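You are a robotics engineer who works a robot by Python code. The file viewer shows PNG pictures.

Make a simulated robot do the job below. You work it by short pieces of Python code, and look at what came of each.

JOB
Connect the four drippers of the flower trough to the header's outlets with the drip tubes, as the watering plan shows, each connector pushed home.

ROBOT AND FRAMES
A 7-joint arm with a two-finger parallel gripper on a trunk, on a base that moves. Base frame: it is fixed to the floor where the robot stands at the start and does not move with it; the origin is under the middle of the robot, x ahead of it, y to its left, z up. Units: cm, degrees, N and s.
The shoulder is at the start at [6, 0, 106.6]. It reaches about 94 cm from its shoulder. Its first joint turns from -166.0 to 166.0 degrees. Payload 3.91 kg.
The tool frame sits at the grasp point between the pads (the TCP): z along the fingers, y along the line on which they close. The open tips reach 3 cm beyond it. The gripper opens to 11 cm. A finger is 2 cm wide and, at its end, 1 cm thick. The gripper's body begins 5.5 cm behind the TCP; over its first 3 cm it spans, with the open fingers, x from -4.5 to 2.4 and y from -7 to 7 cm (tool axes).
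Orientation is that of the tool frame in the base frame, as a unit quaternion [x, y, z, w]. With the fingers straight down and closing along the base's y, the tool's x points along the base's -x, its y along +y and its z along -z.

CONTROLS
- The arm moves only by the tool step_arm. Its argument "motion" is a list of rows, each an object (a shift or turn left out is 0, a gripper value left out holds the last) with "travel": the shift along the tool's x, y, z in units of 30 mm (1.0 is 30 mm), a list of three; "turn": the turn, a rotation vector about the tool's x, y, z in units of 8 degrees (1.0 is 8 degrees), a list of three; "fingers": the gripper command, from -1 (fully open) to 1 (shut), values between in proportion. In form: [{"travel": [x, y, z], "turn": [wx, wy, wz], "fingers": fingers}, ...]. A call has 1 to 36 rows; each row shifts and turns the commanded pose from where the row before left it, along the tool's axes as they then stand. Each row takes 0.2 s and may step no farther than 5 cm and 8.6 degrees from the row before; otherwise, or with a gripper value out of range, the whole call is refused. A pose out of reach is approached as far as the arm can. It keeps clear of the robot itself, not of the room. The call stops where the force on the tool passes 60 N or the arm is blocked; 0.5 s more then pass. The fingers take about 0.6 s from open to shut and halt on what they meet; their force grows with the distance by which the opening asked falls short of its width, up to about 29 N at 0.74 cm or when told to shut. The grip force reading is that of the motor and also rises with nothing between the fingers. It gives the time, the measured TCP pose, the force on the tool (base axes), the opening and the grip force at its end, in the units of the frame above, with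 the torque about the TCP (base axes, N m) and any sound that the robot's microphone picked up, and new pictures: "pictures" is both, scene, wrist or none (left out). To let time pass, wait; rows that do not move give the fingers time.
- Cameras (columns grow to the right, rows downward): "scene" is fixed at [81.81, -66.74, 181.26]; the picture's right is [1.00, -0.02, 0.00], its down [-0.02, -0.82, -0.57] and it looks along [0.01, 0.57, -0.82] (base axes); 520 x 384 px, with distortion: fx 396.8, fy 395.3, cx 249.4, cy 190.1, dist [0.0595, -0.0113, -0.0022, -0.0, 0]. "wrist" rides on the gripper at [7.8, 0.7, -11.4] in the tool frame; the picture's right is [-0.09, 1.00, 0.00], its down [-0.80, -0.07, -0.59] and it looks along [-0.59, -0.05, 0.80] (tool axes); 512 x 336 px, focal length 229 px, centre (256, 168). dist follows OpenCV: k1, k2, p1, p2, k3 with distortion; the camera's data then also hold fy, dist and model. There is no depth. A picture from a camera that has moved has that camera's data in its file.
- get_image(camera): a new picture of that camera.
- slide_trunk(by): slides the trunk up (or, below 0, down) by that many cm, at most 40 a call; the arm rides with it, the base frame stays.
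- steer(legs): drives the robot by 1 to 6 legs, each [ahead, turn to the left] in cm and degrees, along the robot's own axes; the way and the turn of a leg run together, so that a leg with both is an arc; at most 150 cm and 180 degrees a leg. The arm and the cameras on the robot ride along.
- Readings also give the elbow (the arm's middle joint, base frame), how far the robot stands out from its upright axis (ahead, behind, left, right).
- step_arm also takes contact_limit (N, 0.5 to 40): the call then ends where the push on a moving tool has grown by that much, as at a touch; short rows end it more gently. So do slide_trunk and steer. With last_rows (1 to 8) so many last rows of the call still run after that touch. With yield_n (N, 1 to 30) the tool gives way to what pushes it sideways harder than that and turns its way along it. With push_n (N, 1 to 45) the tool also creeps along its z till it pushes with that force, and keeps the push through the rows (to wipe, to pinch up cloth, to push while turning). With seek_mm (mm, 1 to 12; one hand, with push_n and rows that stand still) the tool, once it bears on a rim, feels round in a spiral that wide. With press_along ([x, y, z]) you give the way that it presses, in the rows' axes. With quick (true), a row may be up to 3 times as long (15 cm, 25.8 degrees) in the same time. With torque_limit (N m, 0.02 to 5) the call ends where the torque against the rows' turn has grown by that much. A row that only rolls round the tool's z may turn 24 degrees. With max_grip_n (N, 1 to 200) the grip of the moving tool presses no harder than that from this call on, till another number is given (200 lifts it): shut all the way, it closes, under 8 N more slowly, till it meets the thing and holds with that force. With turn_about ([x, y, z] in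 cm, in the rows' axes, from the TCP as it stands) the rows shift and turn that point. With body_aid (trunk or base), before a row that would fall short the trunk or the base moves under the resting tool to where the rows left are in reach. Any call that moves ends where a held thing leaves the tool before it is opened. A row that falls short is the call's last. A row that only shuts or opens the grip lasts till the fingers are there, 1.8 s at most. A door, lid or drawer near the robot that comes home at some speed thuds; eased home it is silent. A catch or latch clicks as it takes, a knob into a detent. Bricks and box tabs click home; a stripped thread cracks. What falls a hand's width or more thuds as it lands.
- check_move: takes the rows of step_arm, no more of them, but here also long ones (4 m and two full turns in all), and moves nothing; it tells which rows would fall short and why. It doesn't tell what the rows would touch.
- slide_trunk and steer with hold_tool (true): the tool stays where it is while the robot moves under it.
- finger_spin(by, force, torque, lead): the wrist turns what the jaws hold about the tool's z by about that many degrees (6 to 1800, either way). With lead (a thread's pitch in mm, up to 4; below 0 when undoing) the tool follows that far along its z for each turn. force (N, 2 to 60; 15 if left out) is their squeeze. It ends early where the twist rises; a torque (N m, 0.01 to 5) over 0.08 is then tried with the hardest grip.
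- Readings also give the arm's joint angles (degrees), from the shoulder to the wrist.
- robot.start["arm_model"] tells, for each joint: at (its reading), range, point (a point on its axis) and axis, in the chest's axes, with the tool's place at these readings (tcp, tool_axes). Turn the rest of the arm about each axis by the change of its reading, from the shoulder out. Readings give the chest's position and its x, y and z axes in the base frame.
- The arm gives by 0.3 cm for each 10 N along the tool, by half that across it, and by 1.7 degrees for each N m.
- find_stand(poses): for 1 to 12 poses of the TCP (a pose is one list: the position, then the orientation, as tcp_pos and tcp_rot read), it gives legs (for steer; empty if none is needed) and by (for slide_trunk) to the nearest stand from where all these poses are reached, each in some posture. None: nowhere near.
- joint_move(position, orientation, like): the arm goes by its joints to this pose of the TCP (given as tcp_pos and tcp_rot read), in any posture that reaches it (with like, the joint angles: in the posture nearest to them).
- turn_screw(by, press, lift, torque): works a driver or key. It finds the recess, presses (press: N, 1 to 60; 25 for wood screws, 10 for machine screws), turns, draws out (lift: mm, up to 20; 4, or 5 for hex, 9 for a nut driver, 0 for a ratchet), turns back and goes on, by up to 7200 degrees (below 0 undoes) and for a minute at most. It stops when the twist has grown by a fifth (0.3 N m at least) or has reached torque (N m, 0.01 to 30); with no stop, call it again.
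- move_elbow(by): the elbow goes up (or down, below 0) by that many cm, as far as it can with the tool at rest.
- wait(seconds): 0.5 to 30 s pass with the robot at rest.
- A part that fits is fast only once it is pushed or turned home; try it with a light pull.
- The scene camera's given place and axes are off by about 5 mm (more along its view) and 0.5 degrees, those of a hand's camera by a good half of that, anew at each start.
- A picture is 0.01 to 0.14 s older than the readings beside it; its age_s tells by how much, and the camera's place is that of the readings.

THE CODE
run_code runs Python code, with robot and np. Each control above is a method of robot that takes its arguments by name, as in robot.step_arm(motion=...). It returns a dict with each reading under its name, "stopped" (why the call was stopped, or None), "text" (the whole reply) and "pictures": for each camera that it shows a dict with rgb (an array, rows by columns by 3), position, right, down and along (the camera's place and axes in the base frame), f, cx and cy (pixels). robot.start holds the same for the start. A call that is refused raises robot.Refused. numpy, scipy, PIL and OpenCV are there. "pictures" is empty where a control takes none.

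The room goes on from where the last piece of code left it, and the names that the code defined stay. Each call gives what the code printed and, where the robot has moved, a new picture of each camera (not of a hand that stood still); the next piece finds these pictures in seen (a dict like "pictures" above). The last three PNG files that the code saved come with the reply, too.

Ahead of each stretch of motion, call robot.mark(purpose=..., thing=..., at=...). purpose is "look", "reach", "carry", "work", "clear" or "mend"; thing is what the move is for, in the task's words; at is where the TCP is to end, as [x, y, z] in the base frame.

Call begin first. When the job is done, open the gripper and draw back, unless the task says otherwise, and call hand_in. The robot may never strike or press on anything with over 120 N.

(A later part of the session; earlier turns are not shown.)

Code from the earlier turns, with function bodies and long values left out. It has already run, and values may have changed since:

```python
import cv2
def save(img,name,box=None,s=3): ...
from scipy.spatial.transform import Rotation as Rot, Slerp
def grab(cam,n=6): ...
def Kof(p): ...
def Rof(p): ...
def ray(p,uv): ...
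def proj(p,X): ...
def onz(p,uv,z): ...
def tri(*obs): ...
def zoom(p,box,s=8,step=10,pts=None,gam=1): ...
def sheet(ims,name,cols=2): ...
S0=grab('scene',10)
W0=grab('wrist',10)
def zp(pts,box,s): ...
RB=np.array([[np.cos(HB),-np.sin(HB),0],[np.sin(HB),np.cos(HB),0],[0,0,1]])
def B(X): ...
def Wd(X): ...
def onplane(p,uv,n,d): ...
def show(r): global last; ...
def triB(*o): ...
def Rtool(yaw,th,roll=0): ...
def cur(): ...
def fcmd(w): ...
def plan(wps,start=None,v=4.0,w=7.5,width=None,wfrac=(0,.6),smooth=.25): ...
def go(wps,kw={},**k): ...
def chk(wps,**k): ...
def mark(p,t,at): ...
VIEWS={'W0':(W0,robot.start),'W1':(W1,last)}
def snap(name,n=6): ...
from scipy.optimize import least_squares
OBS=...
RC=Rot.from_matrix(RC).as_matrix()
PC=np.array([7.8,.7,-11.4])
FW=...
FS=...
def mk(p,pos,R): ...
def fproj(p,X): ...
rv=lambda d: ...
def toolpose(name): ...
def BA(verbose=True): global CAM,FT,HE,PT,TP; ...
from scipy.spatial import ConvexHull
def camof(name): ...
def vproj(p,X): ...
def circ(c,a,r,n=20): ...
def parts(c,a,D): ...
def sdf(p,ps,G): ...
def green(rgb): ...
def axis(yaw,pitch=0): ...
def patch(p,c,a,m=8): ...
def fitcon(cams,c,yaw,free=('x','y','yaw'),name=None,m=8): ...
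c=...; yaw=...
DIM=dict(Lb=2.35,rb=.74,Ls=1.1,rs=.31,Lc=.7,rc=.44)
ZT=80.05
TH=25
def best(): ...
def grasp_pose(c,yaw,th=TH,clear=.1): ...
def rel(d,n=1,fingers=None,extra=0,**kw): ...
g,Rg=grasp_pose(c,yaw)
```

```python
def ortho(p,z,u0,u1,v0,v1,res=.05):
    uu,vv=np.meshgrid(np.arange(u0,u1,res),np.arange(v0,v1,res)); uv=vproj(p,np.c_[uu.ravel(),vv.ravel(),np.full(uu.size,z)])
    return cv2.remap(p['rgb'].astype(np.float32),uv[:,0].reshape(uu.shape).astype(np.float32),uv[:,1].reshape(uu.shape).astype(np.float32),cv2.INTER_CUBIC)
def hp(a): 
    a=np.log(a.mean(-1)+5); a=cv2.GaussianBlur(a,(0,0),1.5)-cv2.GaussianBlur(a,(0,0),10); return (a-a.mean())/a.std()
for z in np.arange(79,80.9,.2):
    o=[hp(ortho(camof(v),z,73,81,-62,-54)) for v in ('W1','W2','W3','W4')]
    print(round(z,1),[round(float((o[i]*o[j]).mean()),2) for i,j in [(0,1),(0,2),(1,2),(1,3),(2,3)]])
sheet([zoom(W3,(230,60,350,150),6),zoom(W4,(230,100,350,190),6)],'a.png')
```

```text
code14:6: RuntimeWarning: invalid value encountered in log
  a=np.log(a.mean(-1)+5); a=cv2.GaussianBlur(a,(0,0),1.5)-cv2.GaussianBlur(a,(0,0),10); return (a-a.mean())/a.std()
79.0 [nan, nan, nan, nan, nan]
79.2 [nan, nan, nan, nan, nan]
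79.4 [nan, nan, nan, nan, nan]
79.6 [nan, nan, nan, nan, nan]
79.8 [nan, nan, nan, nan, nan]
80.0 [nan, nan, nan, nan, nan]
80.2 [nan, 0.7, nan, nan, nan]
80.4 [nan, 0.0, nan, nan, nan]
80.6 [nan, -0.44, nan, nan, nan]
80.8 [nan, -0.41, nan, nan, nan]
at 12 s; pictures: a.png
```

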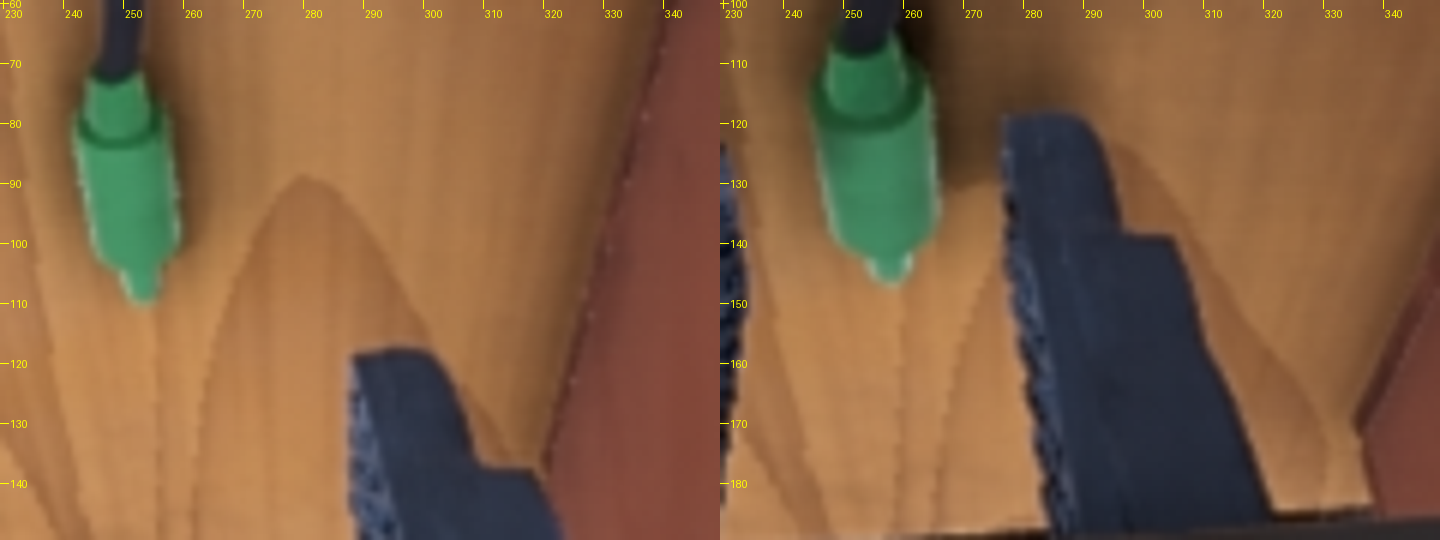

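```python
def hp(a): 
    a=np.log(np.clip(a.mean(-1),0,255)+20); a=cv2.GaussianBlur(a,(0,0),1.5)-cv2.GaussianBlur(a,(0,0),10); return (a-a.mean())/a.std()
for z in np.arange(79.3,80.6,.1):
    o=[hp(ortho(camof(v),z,73,81,-64,-56)) for v in ('W1','W2','W3','W4')]
    print(round(z,1),[round(float((o[i]*o[j]).mean()),2) for i,j in [(0,1),(0,2),(1,2),(1,3),(2,3)]])
OBS['tfootR'].update(W3=(320,137.5),W4=(335.2,170))
OBS['Dtip'].update(W3=(253.3,108.2),W4=(257.6,144.8))
OBS['Drear'].update(W3=(248.4,71),W4=(253.6,105.3))
OBS['Dbr']={'W3':(249,84.2),'W4':(254.7,121.2)}
OBS['grain'].update(W4=(293.5,123))
BA(['Dtip','Drear','Dbr','grain','tfootR','white','red','yellow'])
c,yaw,Q=fitcon([CAM['W1'],CAM['W2'],CAM['W3'],CAM['W4']],[84.76,-61.5,80.8],-90.5,free=('x','y','z','yaw','Lb','rb','Ls','rs','Lc','rc'),name='a.png')
print(TP['W4'][0])
```

```text
79.3 [0.1, -0.41, -0.01, -0.02, 0.88]
79.4 [0.1, -0.43, -0.0, -0.02, 0.93]
79.5 [0.1, -0.39, 0.01, 0.01, 0.95]
79.6 [0.11, -0.26, 0.02, 0.03, 0.95]
79.7 [0.11, -0.03, 0.04, 0.05, 0.93]
79.8 [0.12, 0.3, 0.07, 0.09, 0.87]
79.9 [0.12, 0.64, 0.11, 0.11, 0.79]
80.0 [0.12, 0.88, 0.13, 0.07, 0.7]
80.1 [0.13, 0.92, 0.1, -0.02, 0.59]
80.2 [0.13, 0.73, 0.03, -0.09, 0.46]
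80.3 [0.13, 0.39, -0.05, -0.09, 0.31]
80.4 [0.13, 0.02, -0.09, -0.06, 0.19]
80.5 [0.13, -0.27, -0.1, -0.04, 0.1]
cost 22.7 he [-0.33 -0.02  0.1  -0.23  0.1  -0.23] scene [-0.26  0.31 -0.23 -0.07  0.42 -0.4 ] finger [0.94 2.9 ]
Dtip [ 84.72 -63.89  80.68] sd [0.06 0.13 0.16] {'S': [-0.5, 0.1], 'W1': [-0.3, 0.3], 'W2': [0.2, 0.0], 'W3': [-0.3, 0.1], 'W4': [0.2, -0.1]}
Drear [ 84.78 -59.48  80.68] sd [0.06 0.12 0.17] {'S': [-0.5, 0.6], 'W1': [0.1, 0.1], 'W2': [0.3, 0.0], 'W3': [0.0, -0.0], 'W4': [0.0, 0.1]}
grain [ 87.55 -62.4   79.98] sd [0.07 0.13 0.18] {'S': [0.6, -0.2], 'W1': [-0.0, 0.2], 'W2': [0.3, -0.8], 'W3': [0.3, 0.4], 'W4': [-0.2, -0.1]}
tfootR [ 92.42 -70.47  80.16] sd [0.09 0.17 0.18] {'S': [-0.6, 0.3], 'W2': [-0.3, 0.3], 'W3': [-0.1, -0.8], 'W4': [0.3, 0.4]}
white [ 92.35 -61.63  92.4 ] sd [0.15 0.13 0.19] {'S': [-0.1, 0.2], 'W2': [0.1, 0.1]}
yellow [ 92.52 -33.7   92.3 ] sd [0.23 0.17 0.25] {'S': [0.1, 0.2], 'W2': [0.1, 0.0]}
red [ 92.47 -47.69  92.29] sd [0.18 0.11 0.21] {'S': [0.0, -0.3], 'W2': [-0.1, -0.1]}
Dbr [ 84.74 -60.4   81.2 ] sd [0.07 0.31 0.32] {'W3': [0.3, -0.0], 'W4': [-0.2, 0.0]}
{'x': 84.76, 'y': -61.54, 'z': 80.65, 'yaw': -90.44, 'Lb': 2.3, 'rb': 0.72, 'Ls': 1.09, 'rs': 0.31, 'Lc': 0.65, 'rc': 0.45} cost 21.1
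[ 84.65 -60.19  84.08]
at 12 s; pictures: a.png
```

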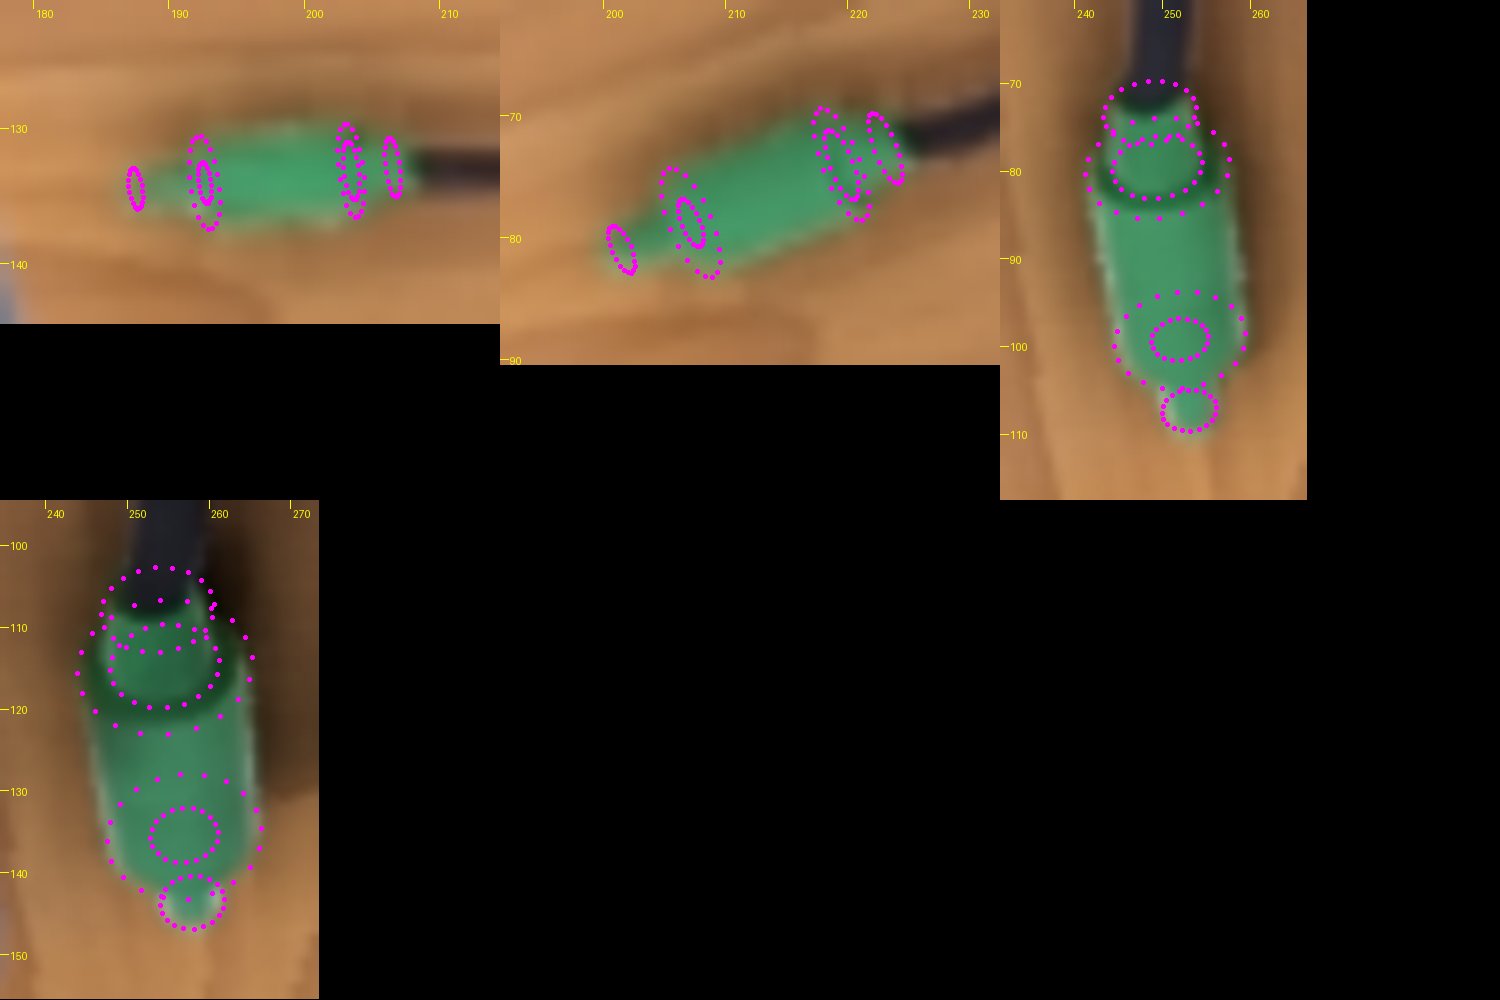

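```python
DIM=dict(Lb=2.35,rb=.71,Ls=1.1,rs=.31,Lc=.65,rc=.45); ZT=80.0
r=rel([.08,0,-.95],n=4,contact_limit=3)
print(best()[0])
r=robot.step_arm(motion=[{'fingers':1}]); show(r)
snap('W5'); print(toolpose('W5')[0])
zoom(W5,(215,85,295,195),9).save('a.png')
```

```text
t 13.3 stop None tcpB [ 84.8  -60.09  83.11] zB [-0.   -0.42 -0.91] yB [ 1.   -0.01  0.  ] F_B [-0.21 -0.46  0.7 ] w 3.0 gf 0.1
  q [-4.4, 63.7, -49.3, 92.3, 40.3, 31.1, 36.2] trunk [-51.1, 9.9] base [34.71, -17.4, 12.8]
  >> joints allow a turn about the tool's z of: [150.0, -280.0]
[ 84.8  -60.09  83.1 ]
t 13.9 stop None tcpB [ 84.8  -60.07  83.12] zB [ 0.   -0.42 -0.91] yB [1. 0. 0.] F_B [-0.56  0.24  0.9 ] w 1.25 gf 29.5
  q [-4.4, 63.5, -49.1, 92.5, 40.3, 30.8, 35.7] trunk [-51.1, 9.9] base [34.71, -17.4, 12.8]
  >> mean force: [-0.48, 0.08, 0.9]
  >> joints allow a turn about the tool's z of: [150.0, -280.0]
W5 cam in tool [  7.74   0.7  -11.32]
[ 84.79 -60.11  83.09]
at 14 s; pictures: scene, wrist, a.png
```

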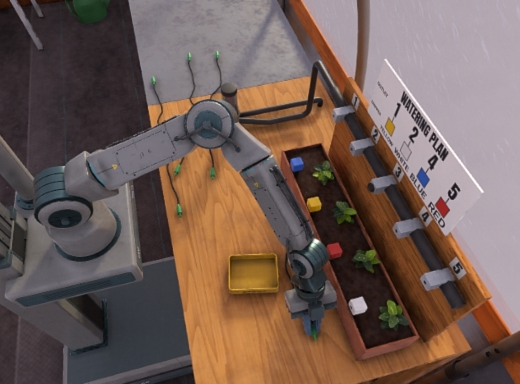

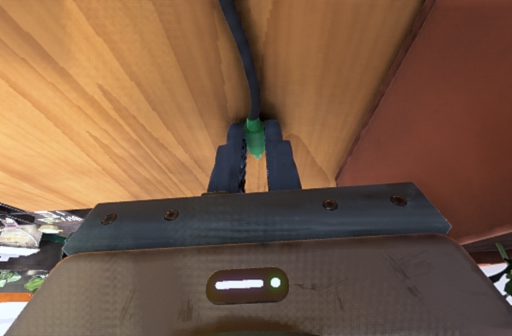

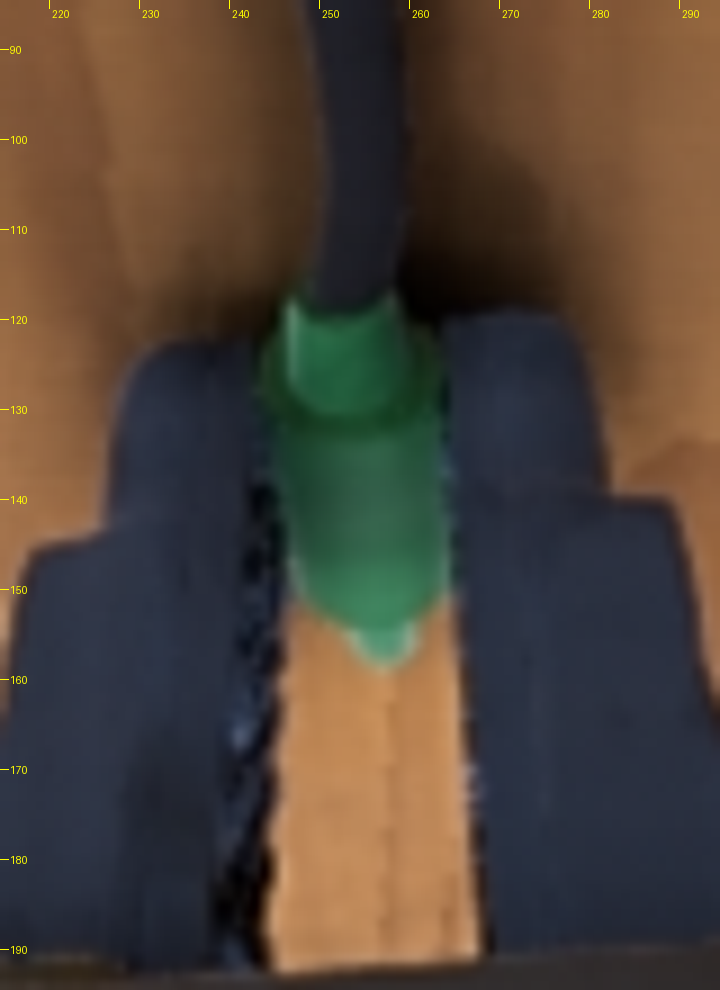

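```python
t5,R5=toolpose('W5')
AX=np.array([-np.cos(np.radians(TH)),0,np.sin(np.radians(TH))])
CT=R5.T@(np.array([84.79,-61.54,80.68])-t5); CT[1]=0; TIP=CT+2.35*AX; print(CT,TIP)
def at_tip(tip,R): return np.array(tip,float)-R@TIP,R
R1=Rtool(0,TH); pre=at_tip(PT['white']-[4,0,0],R1)
mark('carry','drip tube connector to the white dripper',pre[0])
go([(t5+[-.5,0,4.5],Rtool(-80,TH)),pre],start=(t5,R5),v=3)
snap('W6'); print(toolpose('W6')[0],pre[0])
t,R=toolpose('W6')
zoom(W6,(215,95,295,205),9,pts=vproj(camof('W6'),[PT['white'],t+R@TIP])).save('a.png')
S=grab('scene',4); zoom(S,(220,130,400,350),5).save('b.png')
```

```text
[-0.28  0.    2.79] [-2.41  0.    3.78]
t 17.1 stop None tcpB [ 84.72 -61.77  94.85] zB [ 0.42 -0.   -0.91] yB [0.01 1.   0.  ] F_B [-0.39  0.51 -0.2 ] w 1.25 gf 28.5
  q [45.7, 37.6, 6.1, 95.3, 25.3, 30.7, -61.9] trunk [-51.1, 9.9] base [34.71, -17.4, 12.8]
  >> joints allow a turn about the tool's z of: [260.0, -180.0]
  err [ 0.15 -0.13  0.03] [ 0.03  0.11 -0.37] rows 14
W6 cam in tool [  7.86   0.82 -11.55]
[ 84.66 -61.71  94.91] [ 84.57 -61.63  94.82]
at 17 s; pictures: scene, wrist, a.png, b.png
```

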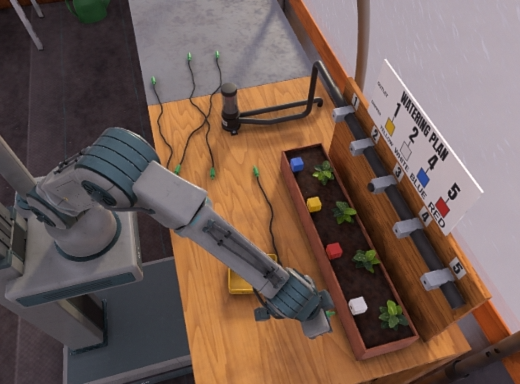

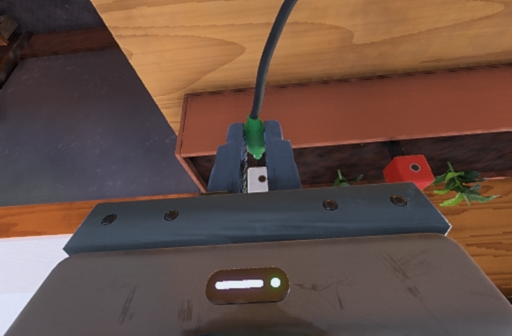

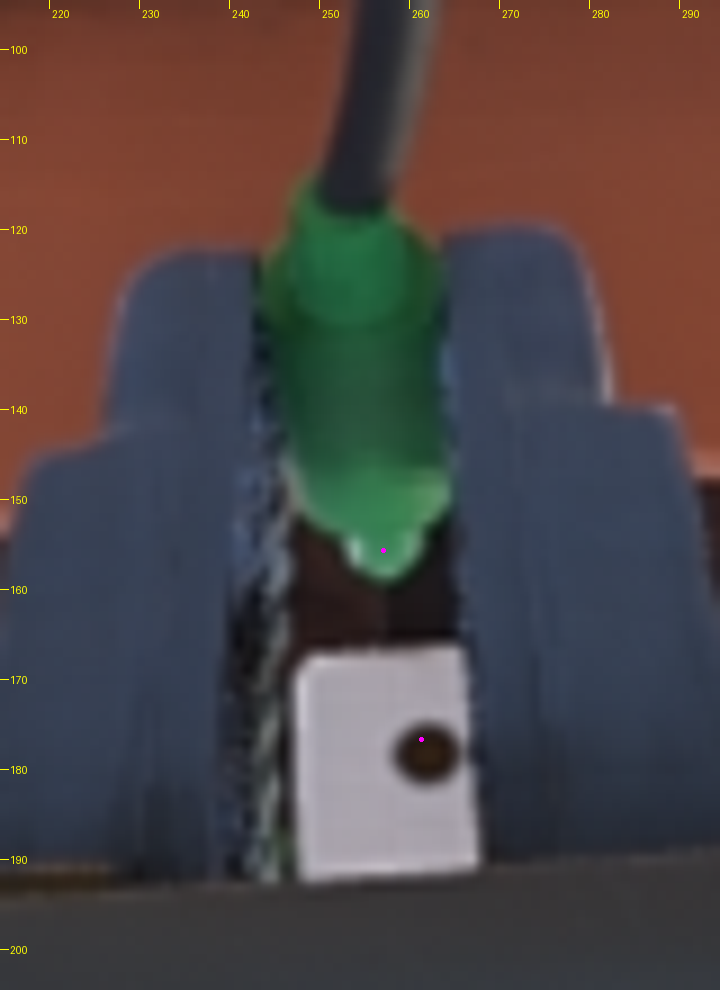

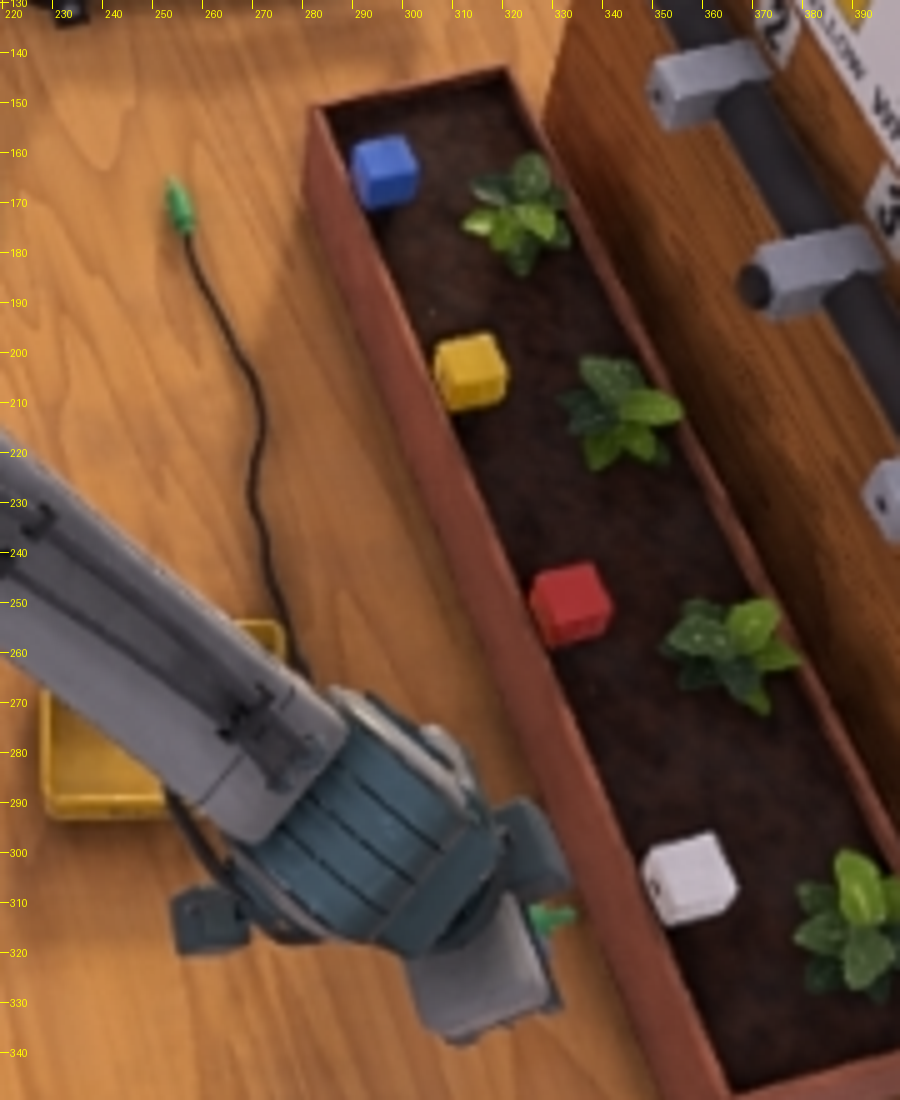

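```python
def hole(p,uv,r=7):
    g=np.clip(p['rgb'],0,255).max(-1); u,v=int(round(uv[0])),int(round(uv[1]))
    a=cv2.resize(g[v-r:v+r+1,u-r:u+r+1].astype(np.float32),None,fx=8,fy=8,interpolation=cv2.INTER_CUBIC)
    c=8*r+4; sub=a[c-16:c+16,c-16:c+16]; i=np.unravel_index(sub.argmin(),sub.shape); th=(sub.min()+np.median(a))/2
    n,l,st,ce=cv2.connectedComponentsWithStats((a<th).astype(np.uint8)); k=l[c-16+i[0],c-16+i[1]]
    out=((ce[k]+.5)/8-.5+[u-r,v-r]); print('hole',out,'size',st[k,2:4]/8); return tuple(out)
OBS['white']['W6']=(262,178.2); OBS['red']['W6']=hole(W6,(415,168)); OBS['tfootR']['W6']=(184,94.6)
BA(['white','red','yellow','tfootR','Dtip'])
def cube(h,yaw=0,s=1.3,L=2.8):
    P=[]
    for a in (0,L):
        for b in (-s,s):
            for c in (-s,s): P.append([a,b,c])
    return h+np.array(P)@rv([0,0,yaw]).T
sheet([zoom(W2,(220,145,256,181),14,5,vproj(CAM['W2'],cube(PT['white']))),zoom(W2,(408,98,452,140),12,5,vproj(CAM['W2'],cube(PT['yellow']))),zoom(S0,(340,290,376,322),14,5,vproj(CAM['S'],cube(PT['white']))),zoom(W6,(378,145,440,195),9,5,vproj(CAM['W6'],cube(PT['red']))),zoom(W6,(170,80,206,116),14,5),zoom(S,(315,295,351,331),14,5,vproj(CAM['S'],TP['W6'][0]+TP['W6'][1]@TIP))],'a.png',3)
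t,R=TP['W6']; print('tip',t+R@TIP,'to hole',PT['white']-(t+R@TIP))
```

```text
hole [414.94 166.9 ] size [7.88 6.25]
cost 25.6 he [-0.3  -0.03  0.04 -0.34  0.02 -0.18] scene [-0.33  0.27 -0.23 -0.02  0.35 -0.38] finger [0.94 2.85]
Dtip [ 84.74 -63.83  80.78] sd [0.06 0.11 0.15] {'S': [-0.4, 0.1], 'W1': [-0.3, 0.4], 'W2': [0.2, 0.1], 'W3': [-0.3, 0.1], 'W4': [0.2, -0.2]}
tfootR [ 92.45 -70.43  80.31] sd [0.09 0.12 0.16] {'S': [-0.5, 0.3], 'W2': [-0.4, 0.5], 'W3': [0.0, -0.6], 'W4': [0.5, 0.6], 'W6': [0.1, -0.6]}
white [ 92.35 -61.59  92.51] sd [0.14 0.08 0.15] {'S': [-0.1, 0.2], 'W2': [0.2, 0.0], 'W6': [-0.0, 0.0]}
yellow [ 92.51 -33.68  92.45] sd [0.22 0.16 0.24] {'S': [0.1, 0.2], 'W2': [0.1, 0.0]}
red [ 92.4  -47.65  92.47] sd [0.13 0.1  0.16] {'S': [-0.2, -0.3], 'W2': [-0.1, -0.1], 'W6': [-0.1, 0.0]}
tip [ 88.39 -61.73  92.41] to hole [3.96 0.15 0.1 ]
at 17 s; pictures: a.png
```

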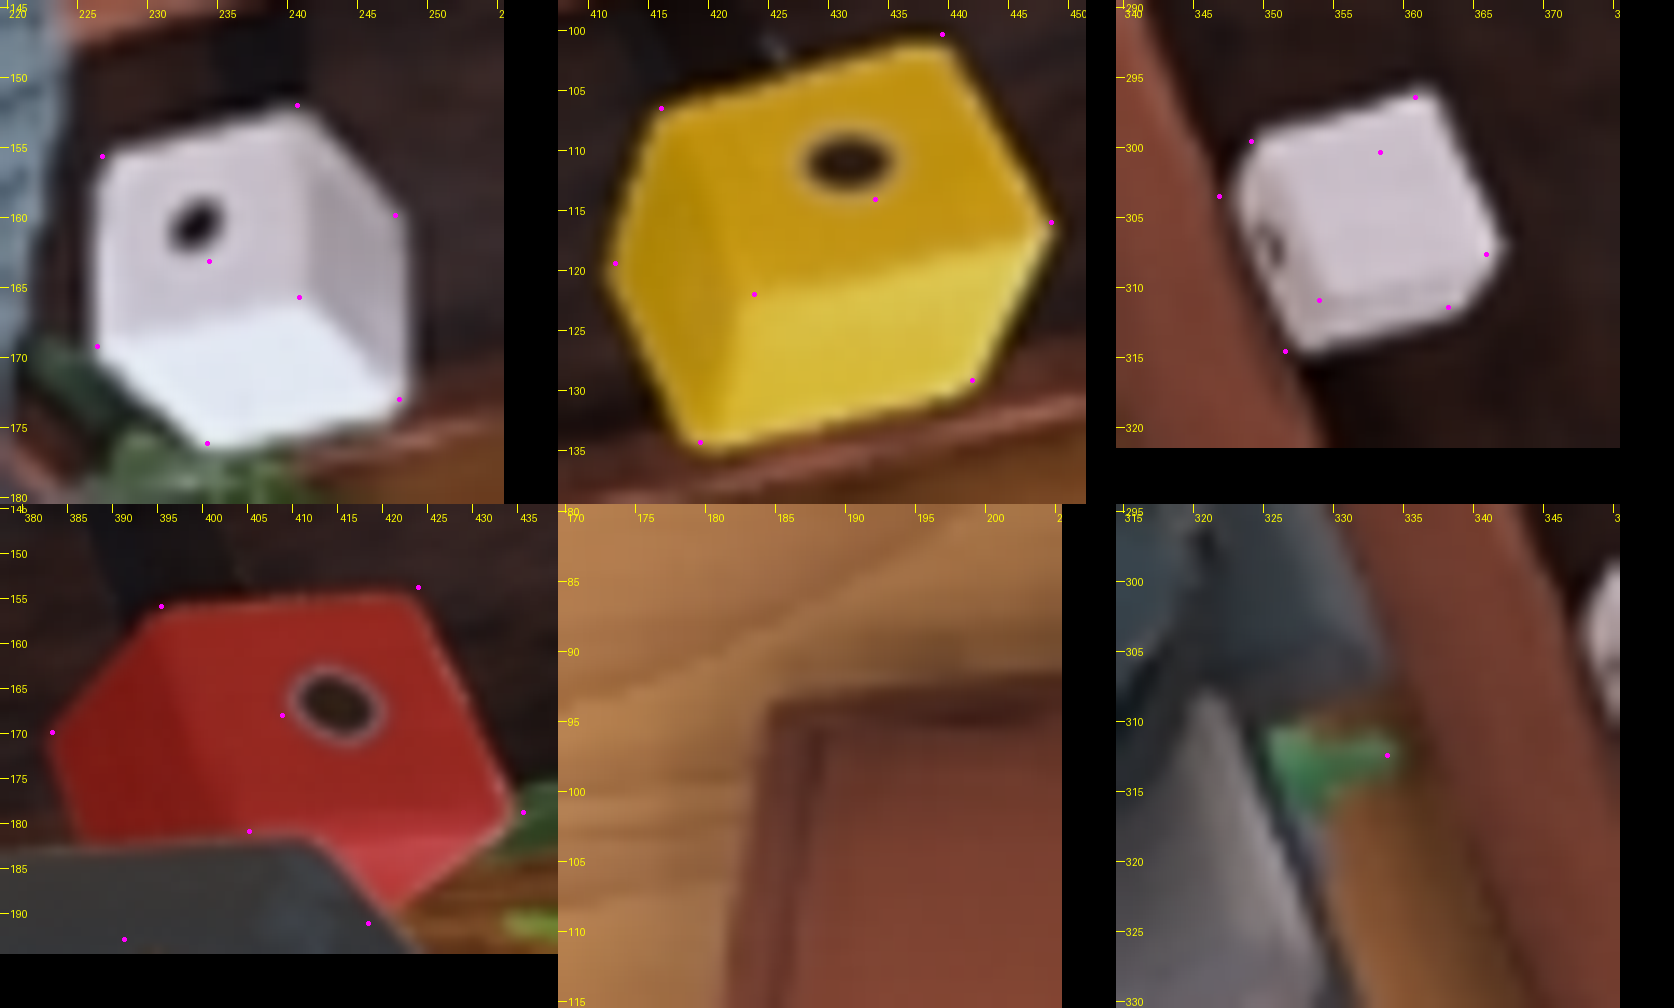

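```python
OBS['tfootR']['W6']=(184.5,94)
mark('work','drip tube connector into the white dripper',at_tip(PT['white']+[1.2,0,0],R1)[0])
r=rel([3.16,.15,.1],n=3)
snap('W7'); t,R=toolpose('W7'); print(t+R@TIP)
zoom(W7,(235,135,280,185),16,5,pts=vproj(camof('W7'),[PT['white'],t+R@TIP,t+R@(TIP+.8*AX)])).save('a.png')
```

```text
t 18.3 stop None tcpB [ 87.77 -61.4   94.97] zB [ 0.42 -0.   -0.91] yB [0.01 1.   0.  ] F_B [-0.44  0.31 -0.9 ] w 1.25 gf 29.2
  q [42.0, 40.2, 4.4, 89.9, 24.0, 32.6, -57.7] trunk [-51.1, 9.9] base [34.71, -17.4, 12.8]
  >> joints allow a turn about the tool's z of: [260.0, -170.0]
W7 cam in tool [  7.75   0.58 -11.5 ]
[ 91.55 -61.5   92.61]
at 18 s; pictures: scene, wrist, a.png
```

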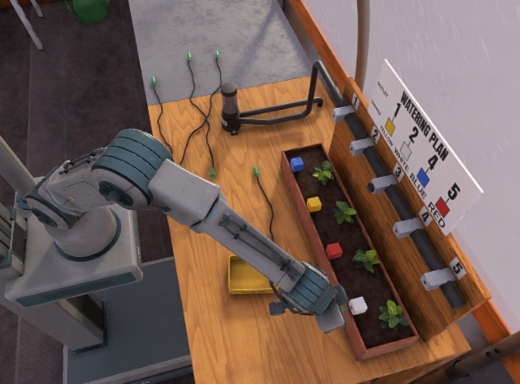

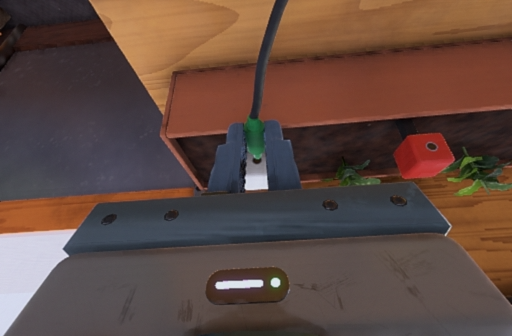

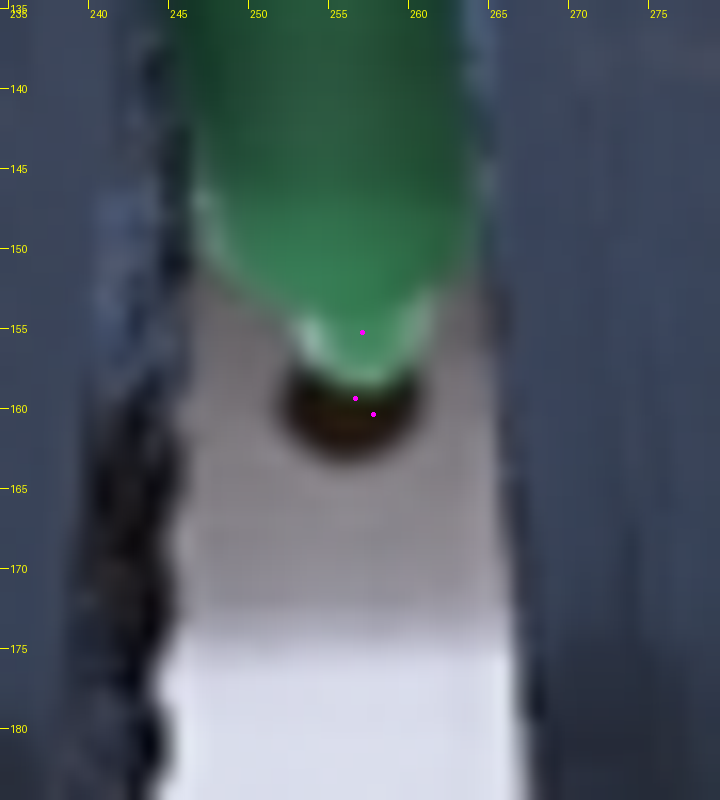

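```python
def steps(ds,extra=0,**kw):
    R=cur()[1]; rows=[{'travel':(R.T@np.array(d,float)/3).tolist()} for d in ds]+[{} for i in range(extra)]
    r=robot.step_arm(motion=rows,**kw); show(r); t,R=best(); print('  tip',t+R@TIP); return r
r=steps([[.4,-.12,-.07]]+[[.25,0,0]]*9,contact_limit=14)
snap('W8'); S=grab('scene',4)
sheet([zoom(W8,(225,105,290,185),9,5),zoom(S,(325,280,385,335),11,5)],'a.png')
```

```text
t 23.8 stop None tcpB [ 90.03 -61.59  94.92] zB [ 0.41  0.   -0.91] yB [0.   1.   0.01] F_B [-12.93   3.53   0.5 ] w 1.25 gf 29.1
  q [39.5, 43.0, 2.9, 84.5, 22.7, 35.4, -54.7] trunk [-51.1, 9.9] base [34.71, -17.4, 12.8]
  >> joints allow a turn about the tool's z of: [250.0, -170.0]
  >> heard: snap
  tip [ 93.75 -61.6   92.39]
W8 cam in tool [  7.9   0.7 -11.3]
at 24 s; pictures: scene, wrist, a.png
```

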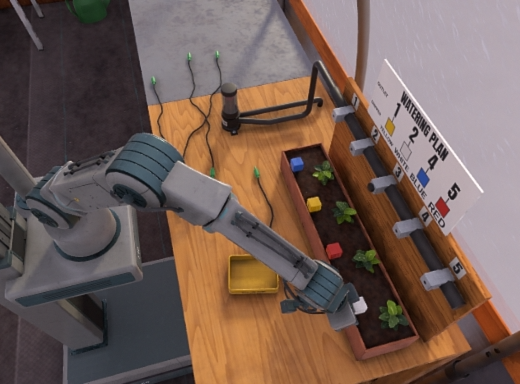

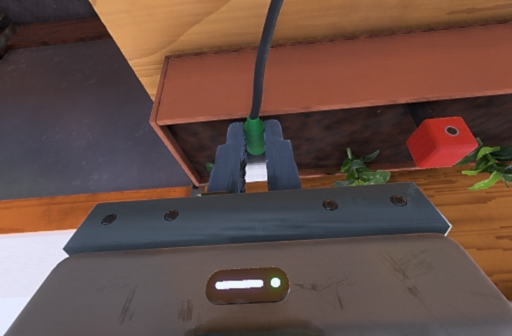

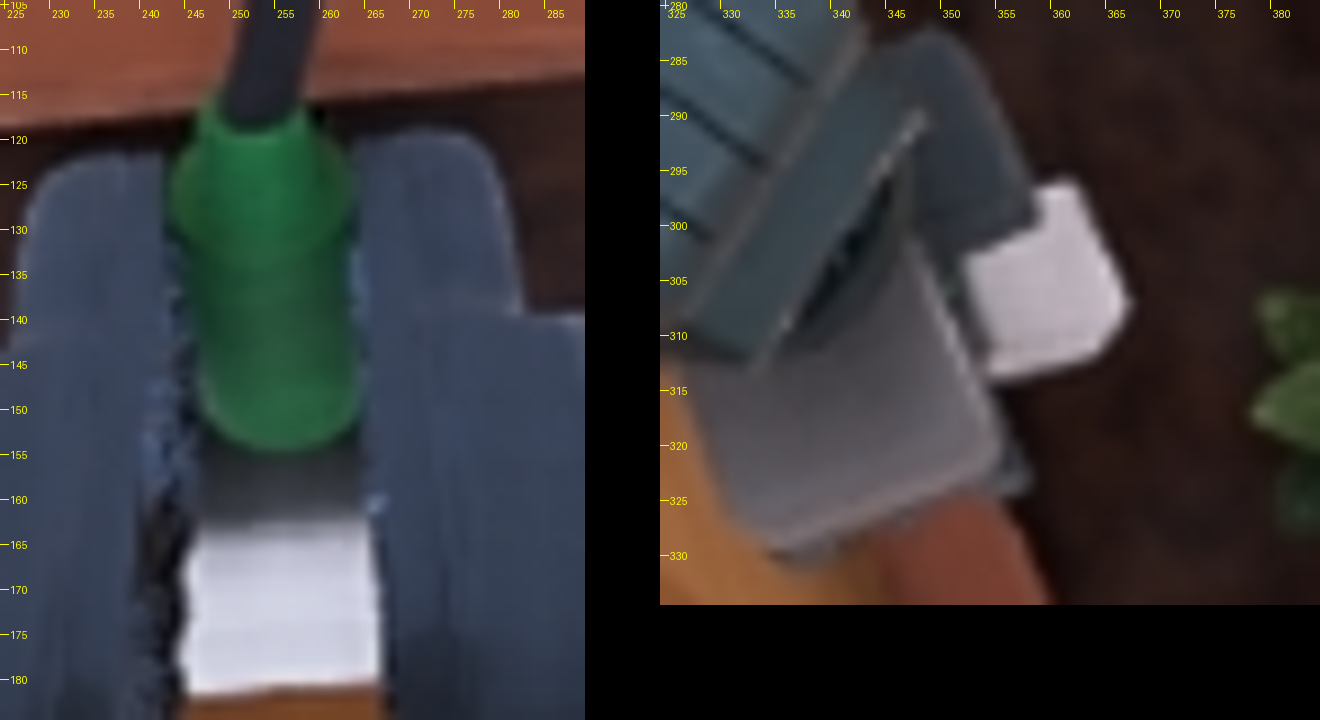

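```python
r=steps([[-.15,0.03,0]],extra=2)
f=B(r['wrist_force'])[0]
if f<2: r=steps([[-(4-f)*.03,0,0]],extra=2)
```

```text
t 24.5 stop None tcpB [ 90.02 -61.58  94.92] zB [ 0.41  0.   -0.91] yB [0.   1.   0.01] F_B [-9.94  2.7   1.1 ] w 1.25 gf 29.2
  q [39.6, 43.0, 3.0, 84.6, 22.7, 35.3, -54.8] trunk [-51.1, 9.9] base [34.72, -17.4, 12.8]
  >> mean force: [-10.06, 0.3, 0.36]
  >> joints allow a turn about the tool's z of: [250.0, -170.0]
  tip [ 93.74 -61.6   92.39]
t 25.2 stop None tcpB [ 90.   -61.58  94.9 ] zB [ 0.42 -0.   -0.91] yB [0.01 1.   0.  ] F_B [-0.98  0.65  0.2 ] w 1.25 gf 29.0
  q [40.1, 42.6, 3.4, 85.3, 23.1, 34.5, -55.3] trunk [-51.1, 9.9] base [34.73, -17.39, 12.9]
  >> mean force: [-1.36, 1.66, -0.59]
  >> joints allow a turn about the tool's z of: [250.0, -170.0]
  tip [ 93.76 -61.65  92.5 ]
at 25 s; pictures: scene, wrist
```

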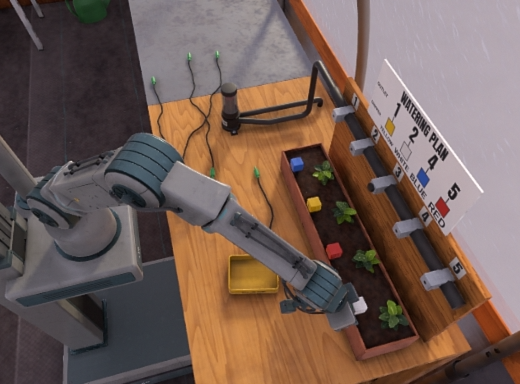

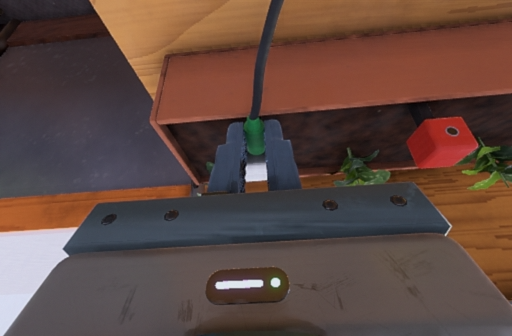

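```python
r=steps([[-.25,0.02,0]],extra=2)
snap('W9'); S=grab('scene',4)
sheet([zoom(W9,(225,105,290,185),9,5),zoom(S,(130,40,310,230),4,10)],'a.png')
```

```text
t 25.9 stop None tcpB [ 89.98 -61.57  94.9 ] zB [ 0.42 -0.   -0.91] yB [ 0.01  1.   -0.  ] F_B [ 6.99 -0.45 -3.1 ] w 1.25 gf 28.6
  q [40.2, 42.4, 3.6, 85.8, 23.2, 33.9, -55.5] trunk [-51.1, 9.9] base [34.72, -17.39, 12.9]
  >> mean force: [5.08, 0.81, -2.51]
  >> joints allow a turn about the tool's z of: [250.0, -170.0]
  tip [ 93.72 -61.62  92.48]
W9 cam in tool [  7.92   0.65 -11.39]
at 26 s; pictures: scene, wrist, a.png
```

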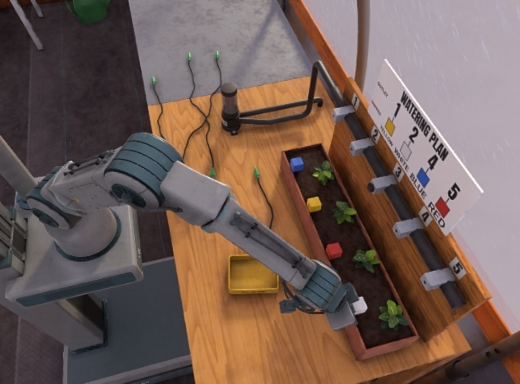

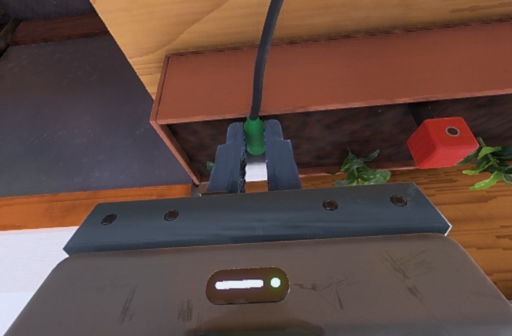

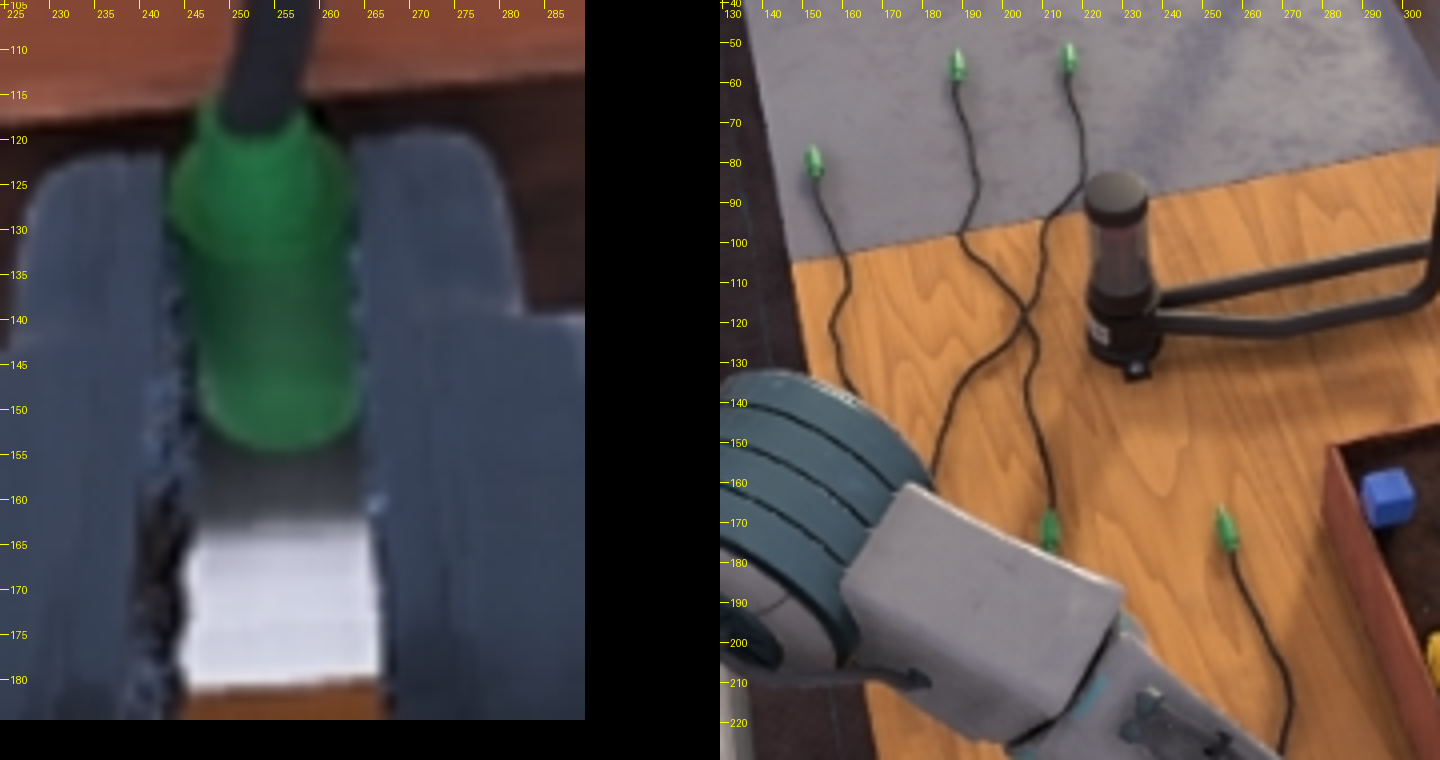

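```python
sheet([zoom(W0,(470,130,512,175),16,5),zoom(S0,(185,98,227,143),16,5)],'a.png')
def scam(S): 
    q=dict(CAM['S']); q['rgb']=S['rgb']; return q
cC,yC,_=fitcon([CAM['W0'],CAM['S']],[60.8,-3,80.7],-117,name='b.png')
cB,yB,_=fitcon([CAM['S']],onz(CAM['S'],(212,172),80.7),-103)
cA,yA,_=fitcon([CAM['S']],onz(CAM['S'],(179,209),80.7),-92)
g,Rg=grasp_pose(cC,yC)
t,R=cur()
chk([(t+[-2,0,5],R),(np.array([74,-35,100.]),Rtool(-45,TH)),(g+[0,0,6],Rg),(g,Rg),(g+[5,-5,10],Rtool(-80,TH)),at_tip([88.4,-19.65,92.45],R1)])
```

```text
{'x': 60.59, 'y': -3.0, 'yaw': -117.49} cost 5.6
{'x': 71.31, 'y': -7.28, 'yaw': -101.91} cost 0.9
{'x': 58.86, 'y': -18.3, 'yaw': -90.15} cost 1.0
17 every row is in reach
at 26 s; pictures: scene, wrist, a.png, b.png
```

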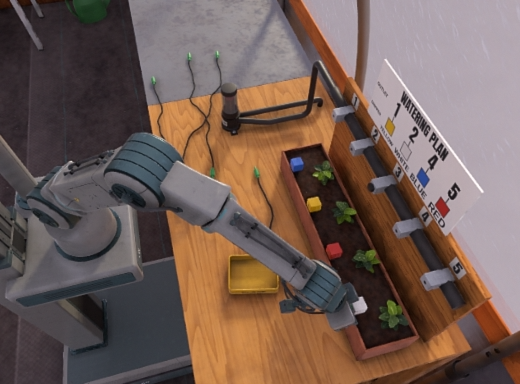

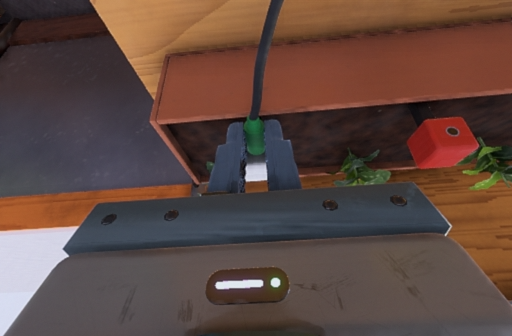

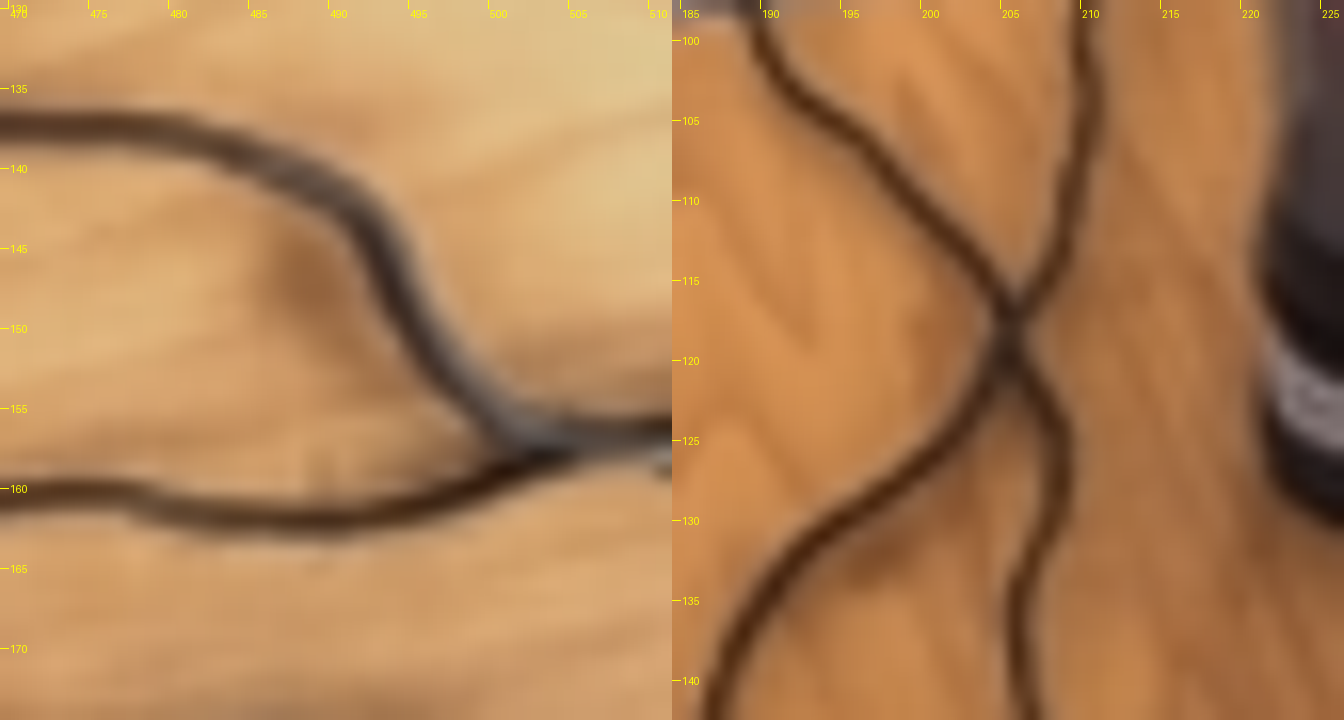

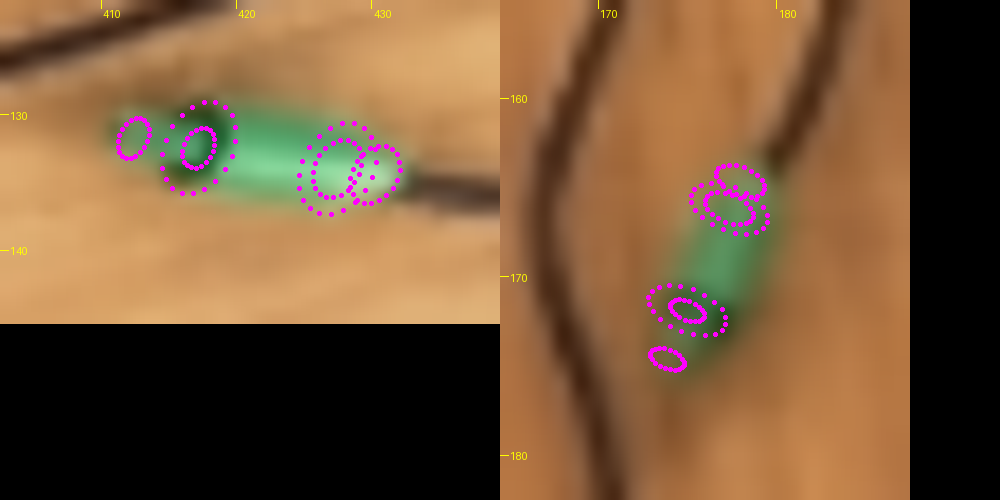

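```python
def release(relax=.18,w=3.0):
    R=cur()[1]; r=robot.step_arm(motion=[{'travel':(R.T@np.array([relax,0,0])/3).tolist(),'fingers':fcmd(w)},{}]); show(r)
t,R=best()
mark('clear','drip tube connector in the white dripper',t+[-2,1,6])
release()
go([(t+[-2,0,6],R1)],start=best())
snap('W10')
mark('reach','second drip tube connector',g)
go([(np.array([74,-35,100.]),Rtool(-50,TH)),(g+[0,0,12]+[2,-5,0],Rtool(-105,TH)),(g+[0,0,5],Rg)],start=best(),width=2.6,v=4.5)
snap('W11')
cC,yC,_=fitcon([camof('W11')],cC,yC,name='b.png',m=12)
zoom(W10,(160,40,512,200),4,20).save('a.png')
```

```text
t 26.6 stop None tcpB [ 89.81 -61.69  94.89] zB [ 0.42 -0.   -0.91] yB [ 0.01  1.   -0.  ] F_B [ 0.53  0.49 -0.4 ] w 3.02 gf 0.0
  q [40.3, 42.4, 3.7, 85.8, 23.2, 33.9, -55.6] trunk [-51.1, 9.9] base [34.7, -17.4, 12.8]
  >> joints allow a turn about the tool's z of: [250.0, -170.0]
t 27.9 stop None tcpB [ 87.88 -61.44 100.98] zB [ 0.42 -0.   -0.91] yB [ 0.  1. -0.] F_B [ 1.05 -0.35  0.7 ] w 3.02 gf 0.0
  q [41.0, 35.7, 3.1, 87.1, 22.1, 39.5, -54.6] trunk [-51.1, 9.9] base [34.72, -17.4, 12.8]
  >> joints allow a turn about the tool's z of: [250.0, -170.0]
  err [-0.05  0.14  0.1 ] [-0.07 -0.12 -0.03] rows 4
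W10 cam in tool [  7.76   0.71 -11.24]
t 32.1 stop None tcpB [60.99 -1.71 88.43] zB [-0.2  -0.38 -0.91] yB [ 0.89 -0.46 -0.  ] F_B [0.7  0.35 0.9 ] w 2.61 gf 0.1
  q [-85.8, 43.6, -47.9, 120.6, 26.1, 55.7, 136.7] trunk [-51.1, 9.9] base [34.71, -17.4, 12.8]
  >> joints allow a turn about the tool's z of: [70.0, -360.0]
  err [-0.22  0.1   0.19] [-0.03  0.2   0.08] rows 18
W11 cam in tool [  7.76   0.56 -11.29]
{'x': 60.51, 'y': -3.17, 'yaw': -117.19} cost 13.6
at 32 s; pictures: scene, wrist, b.png, a.png
```

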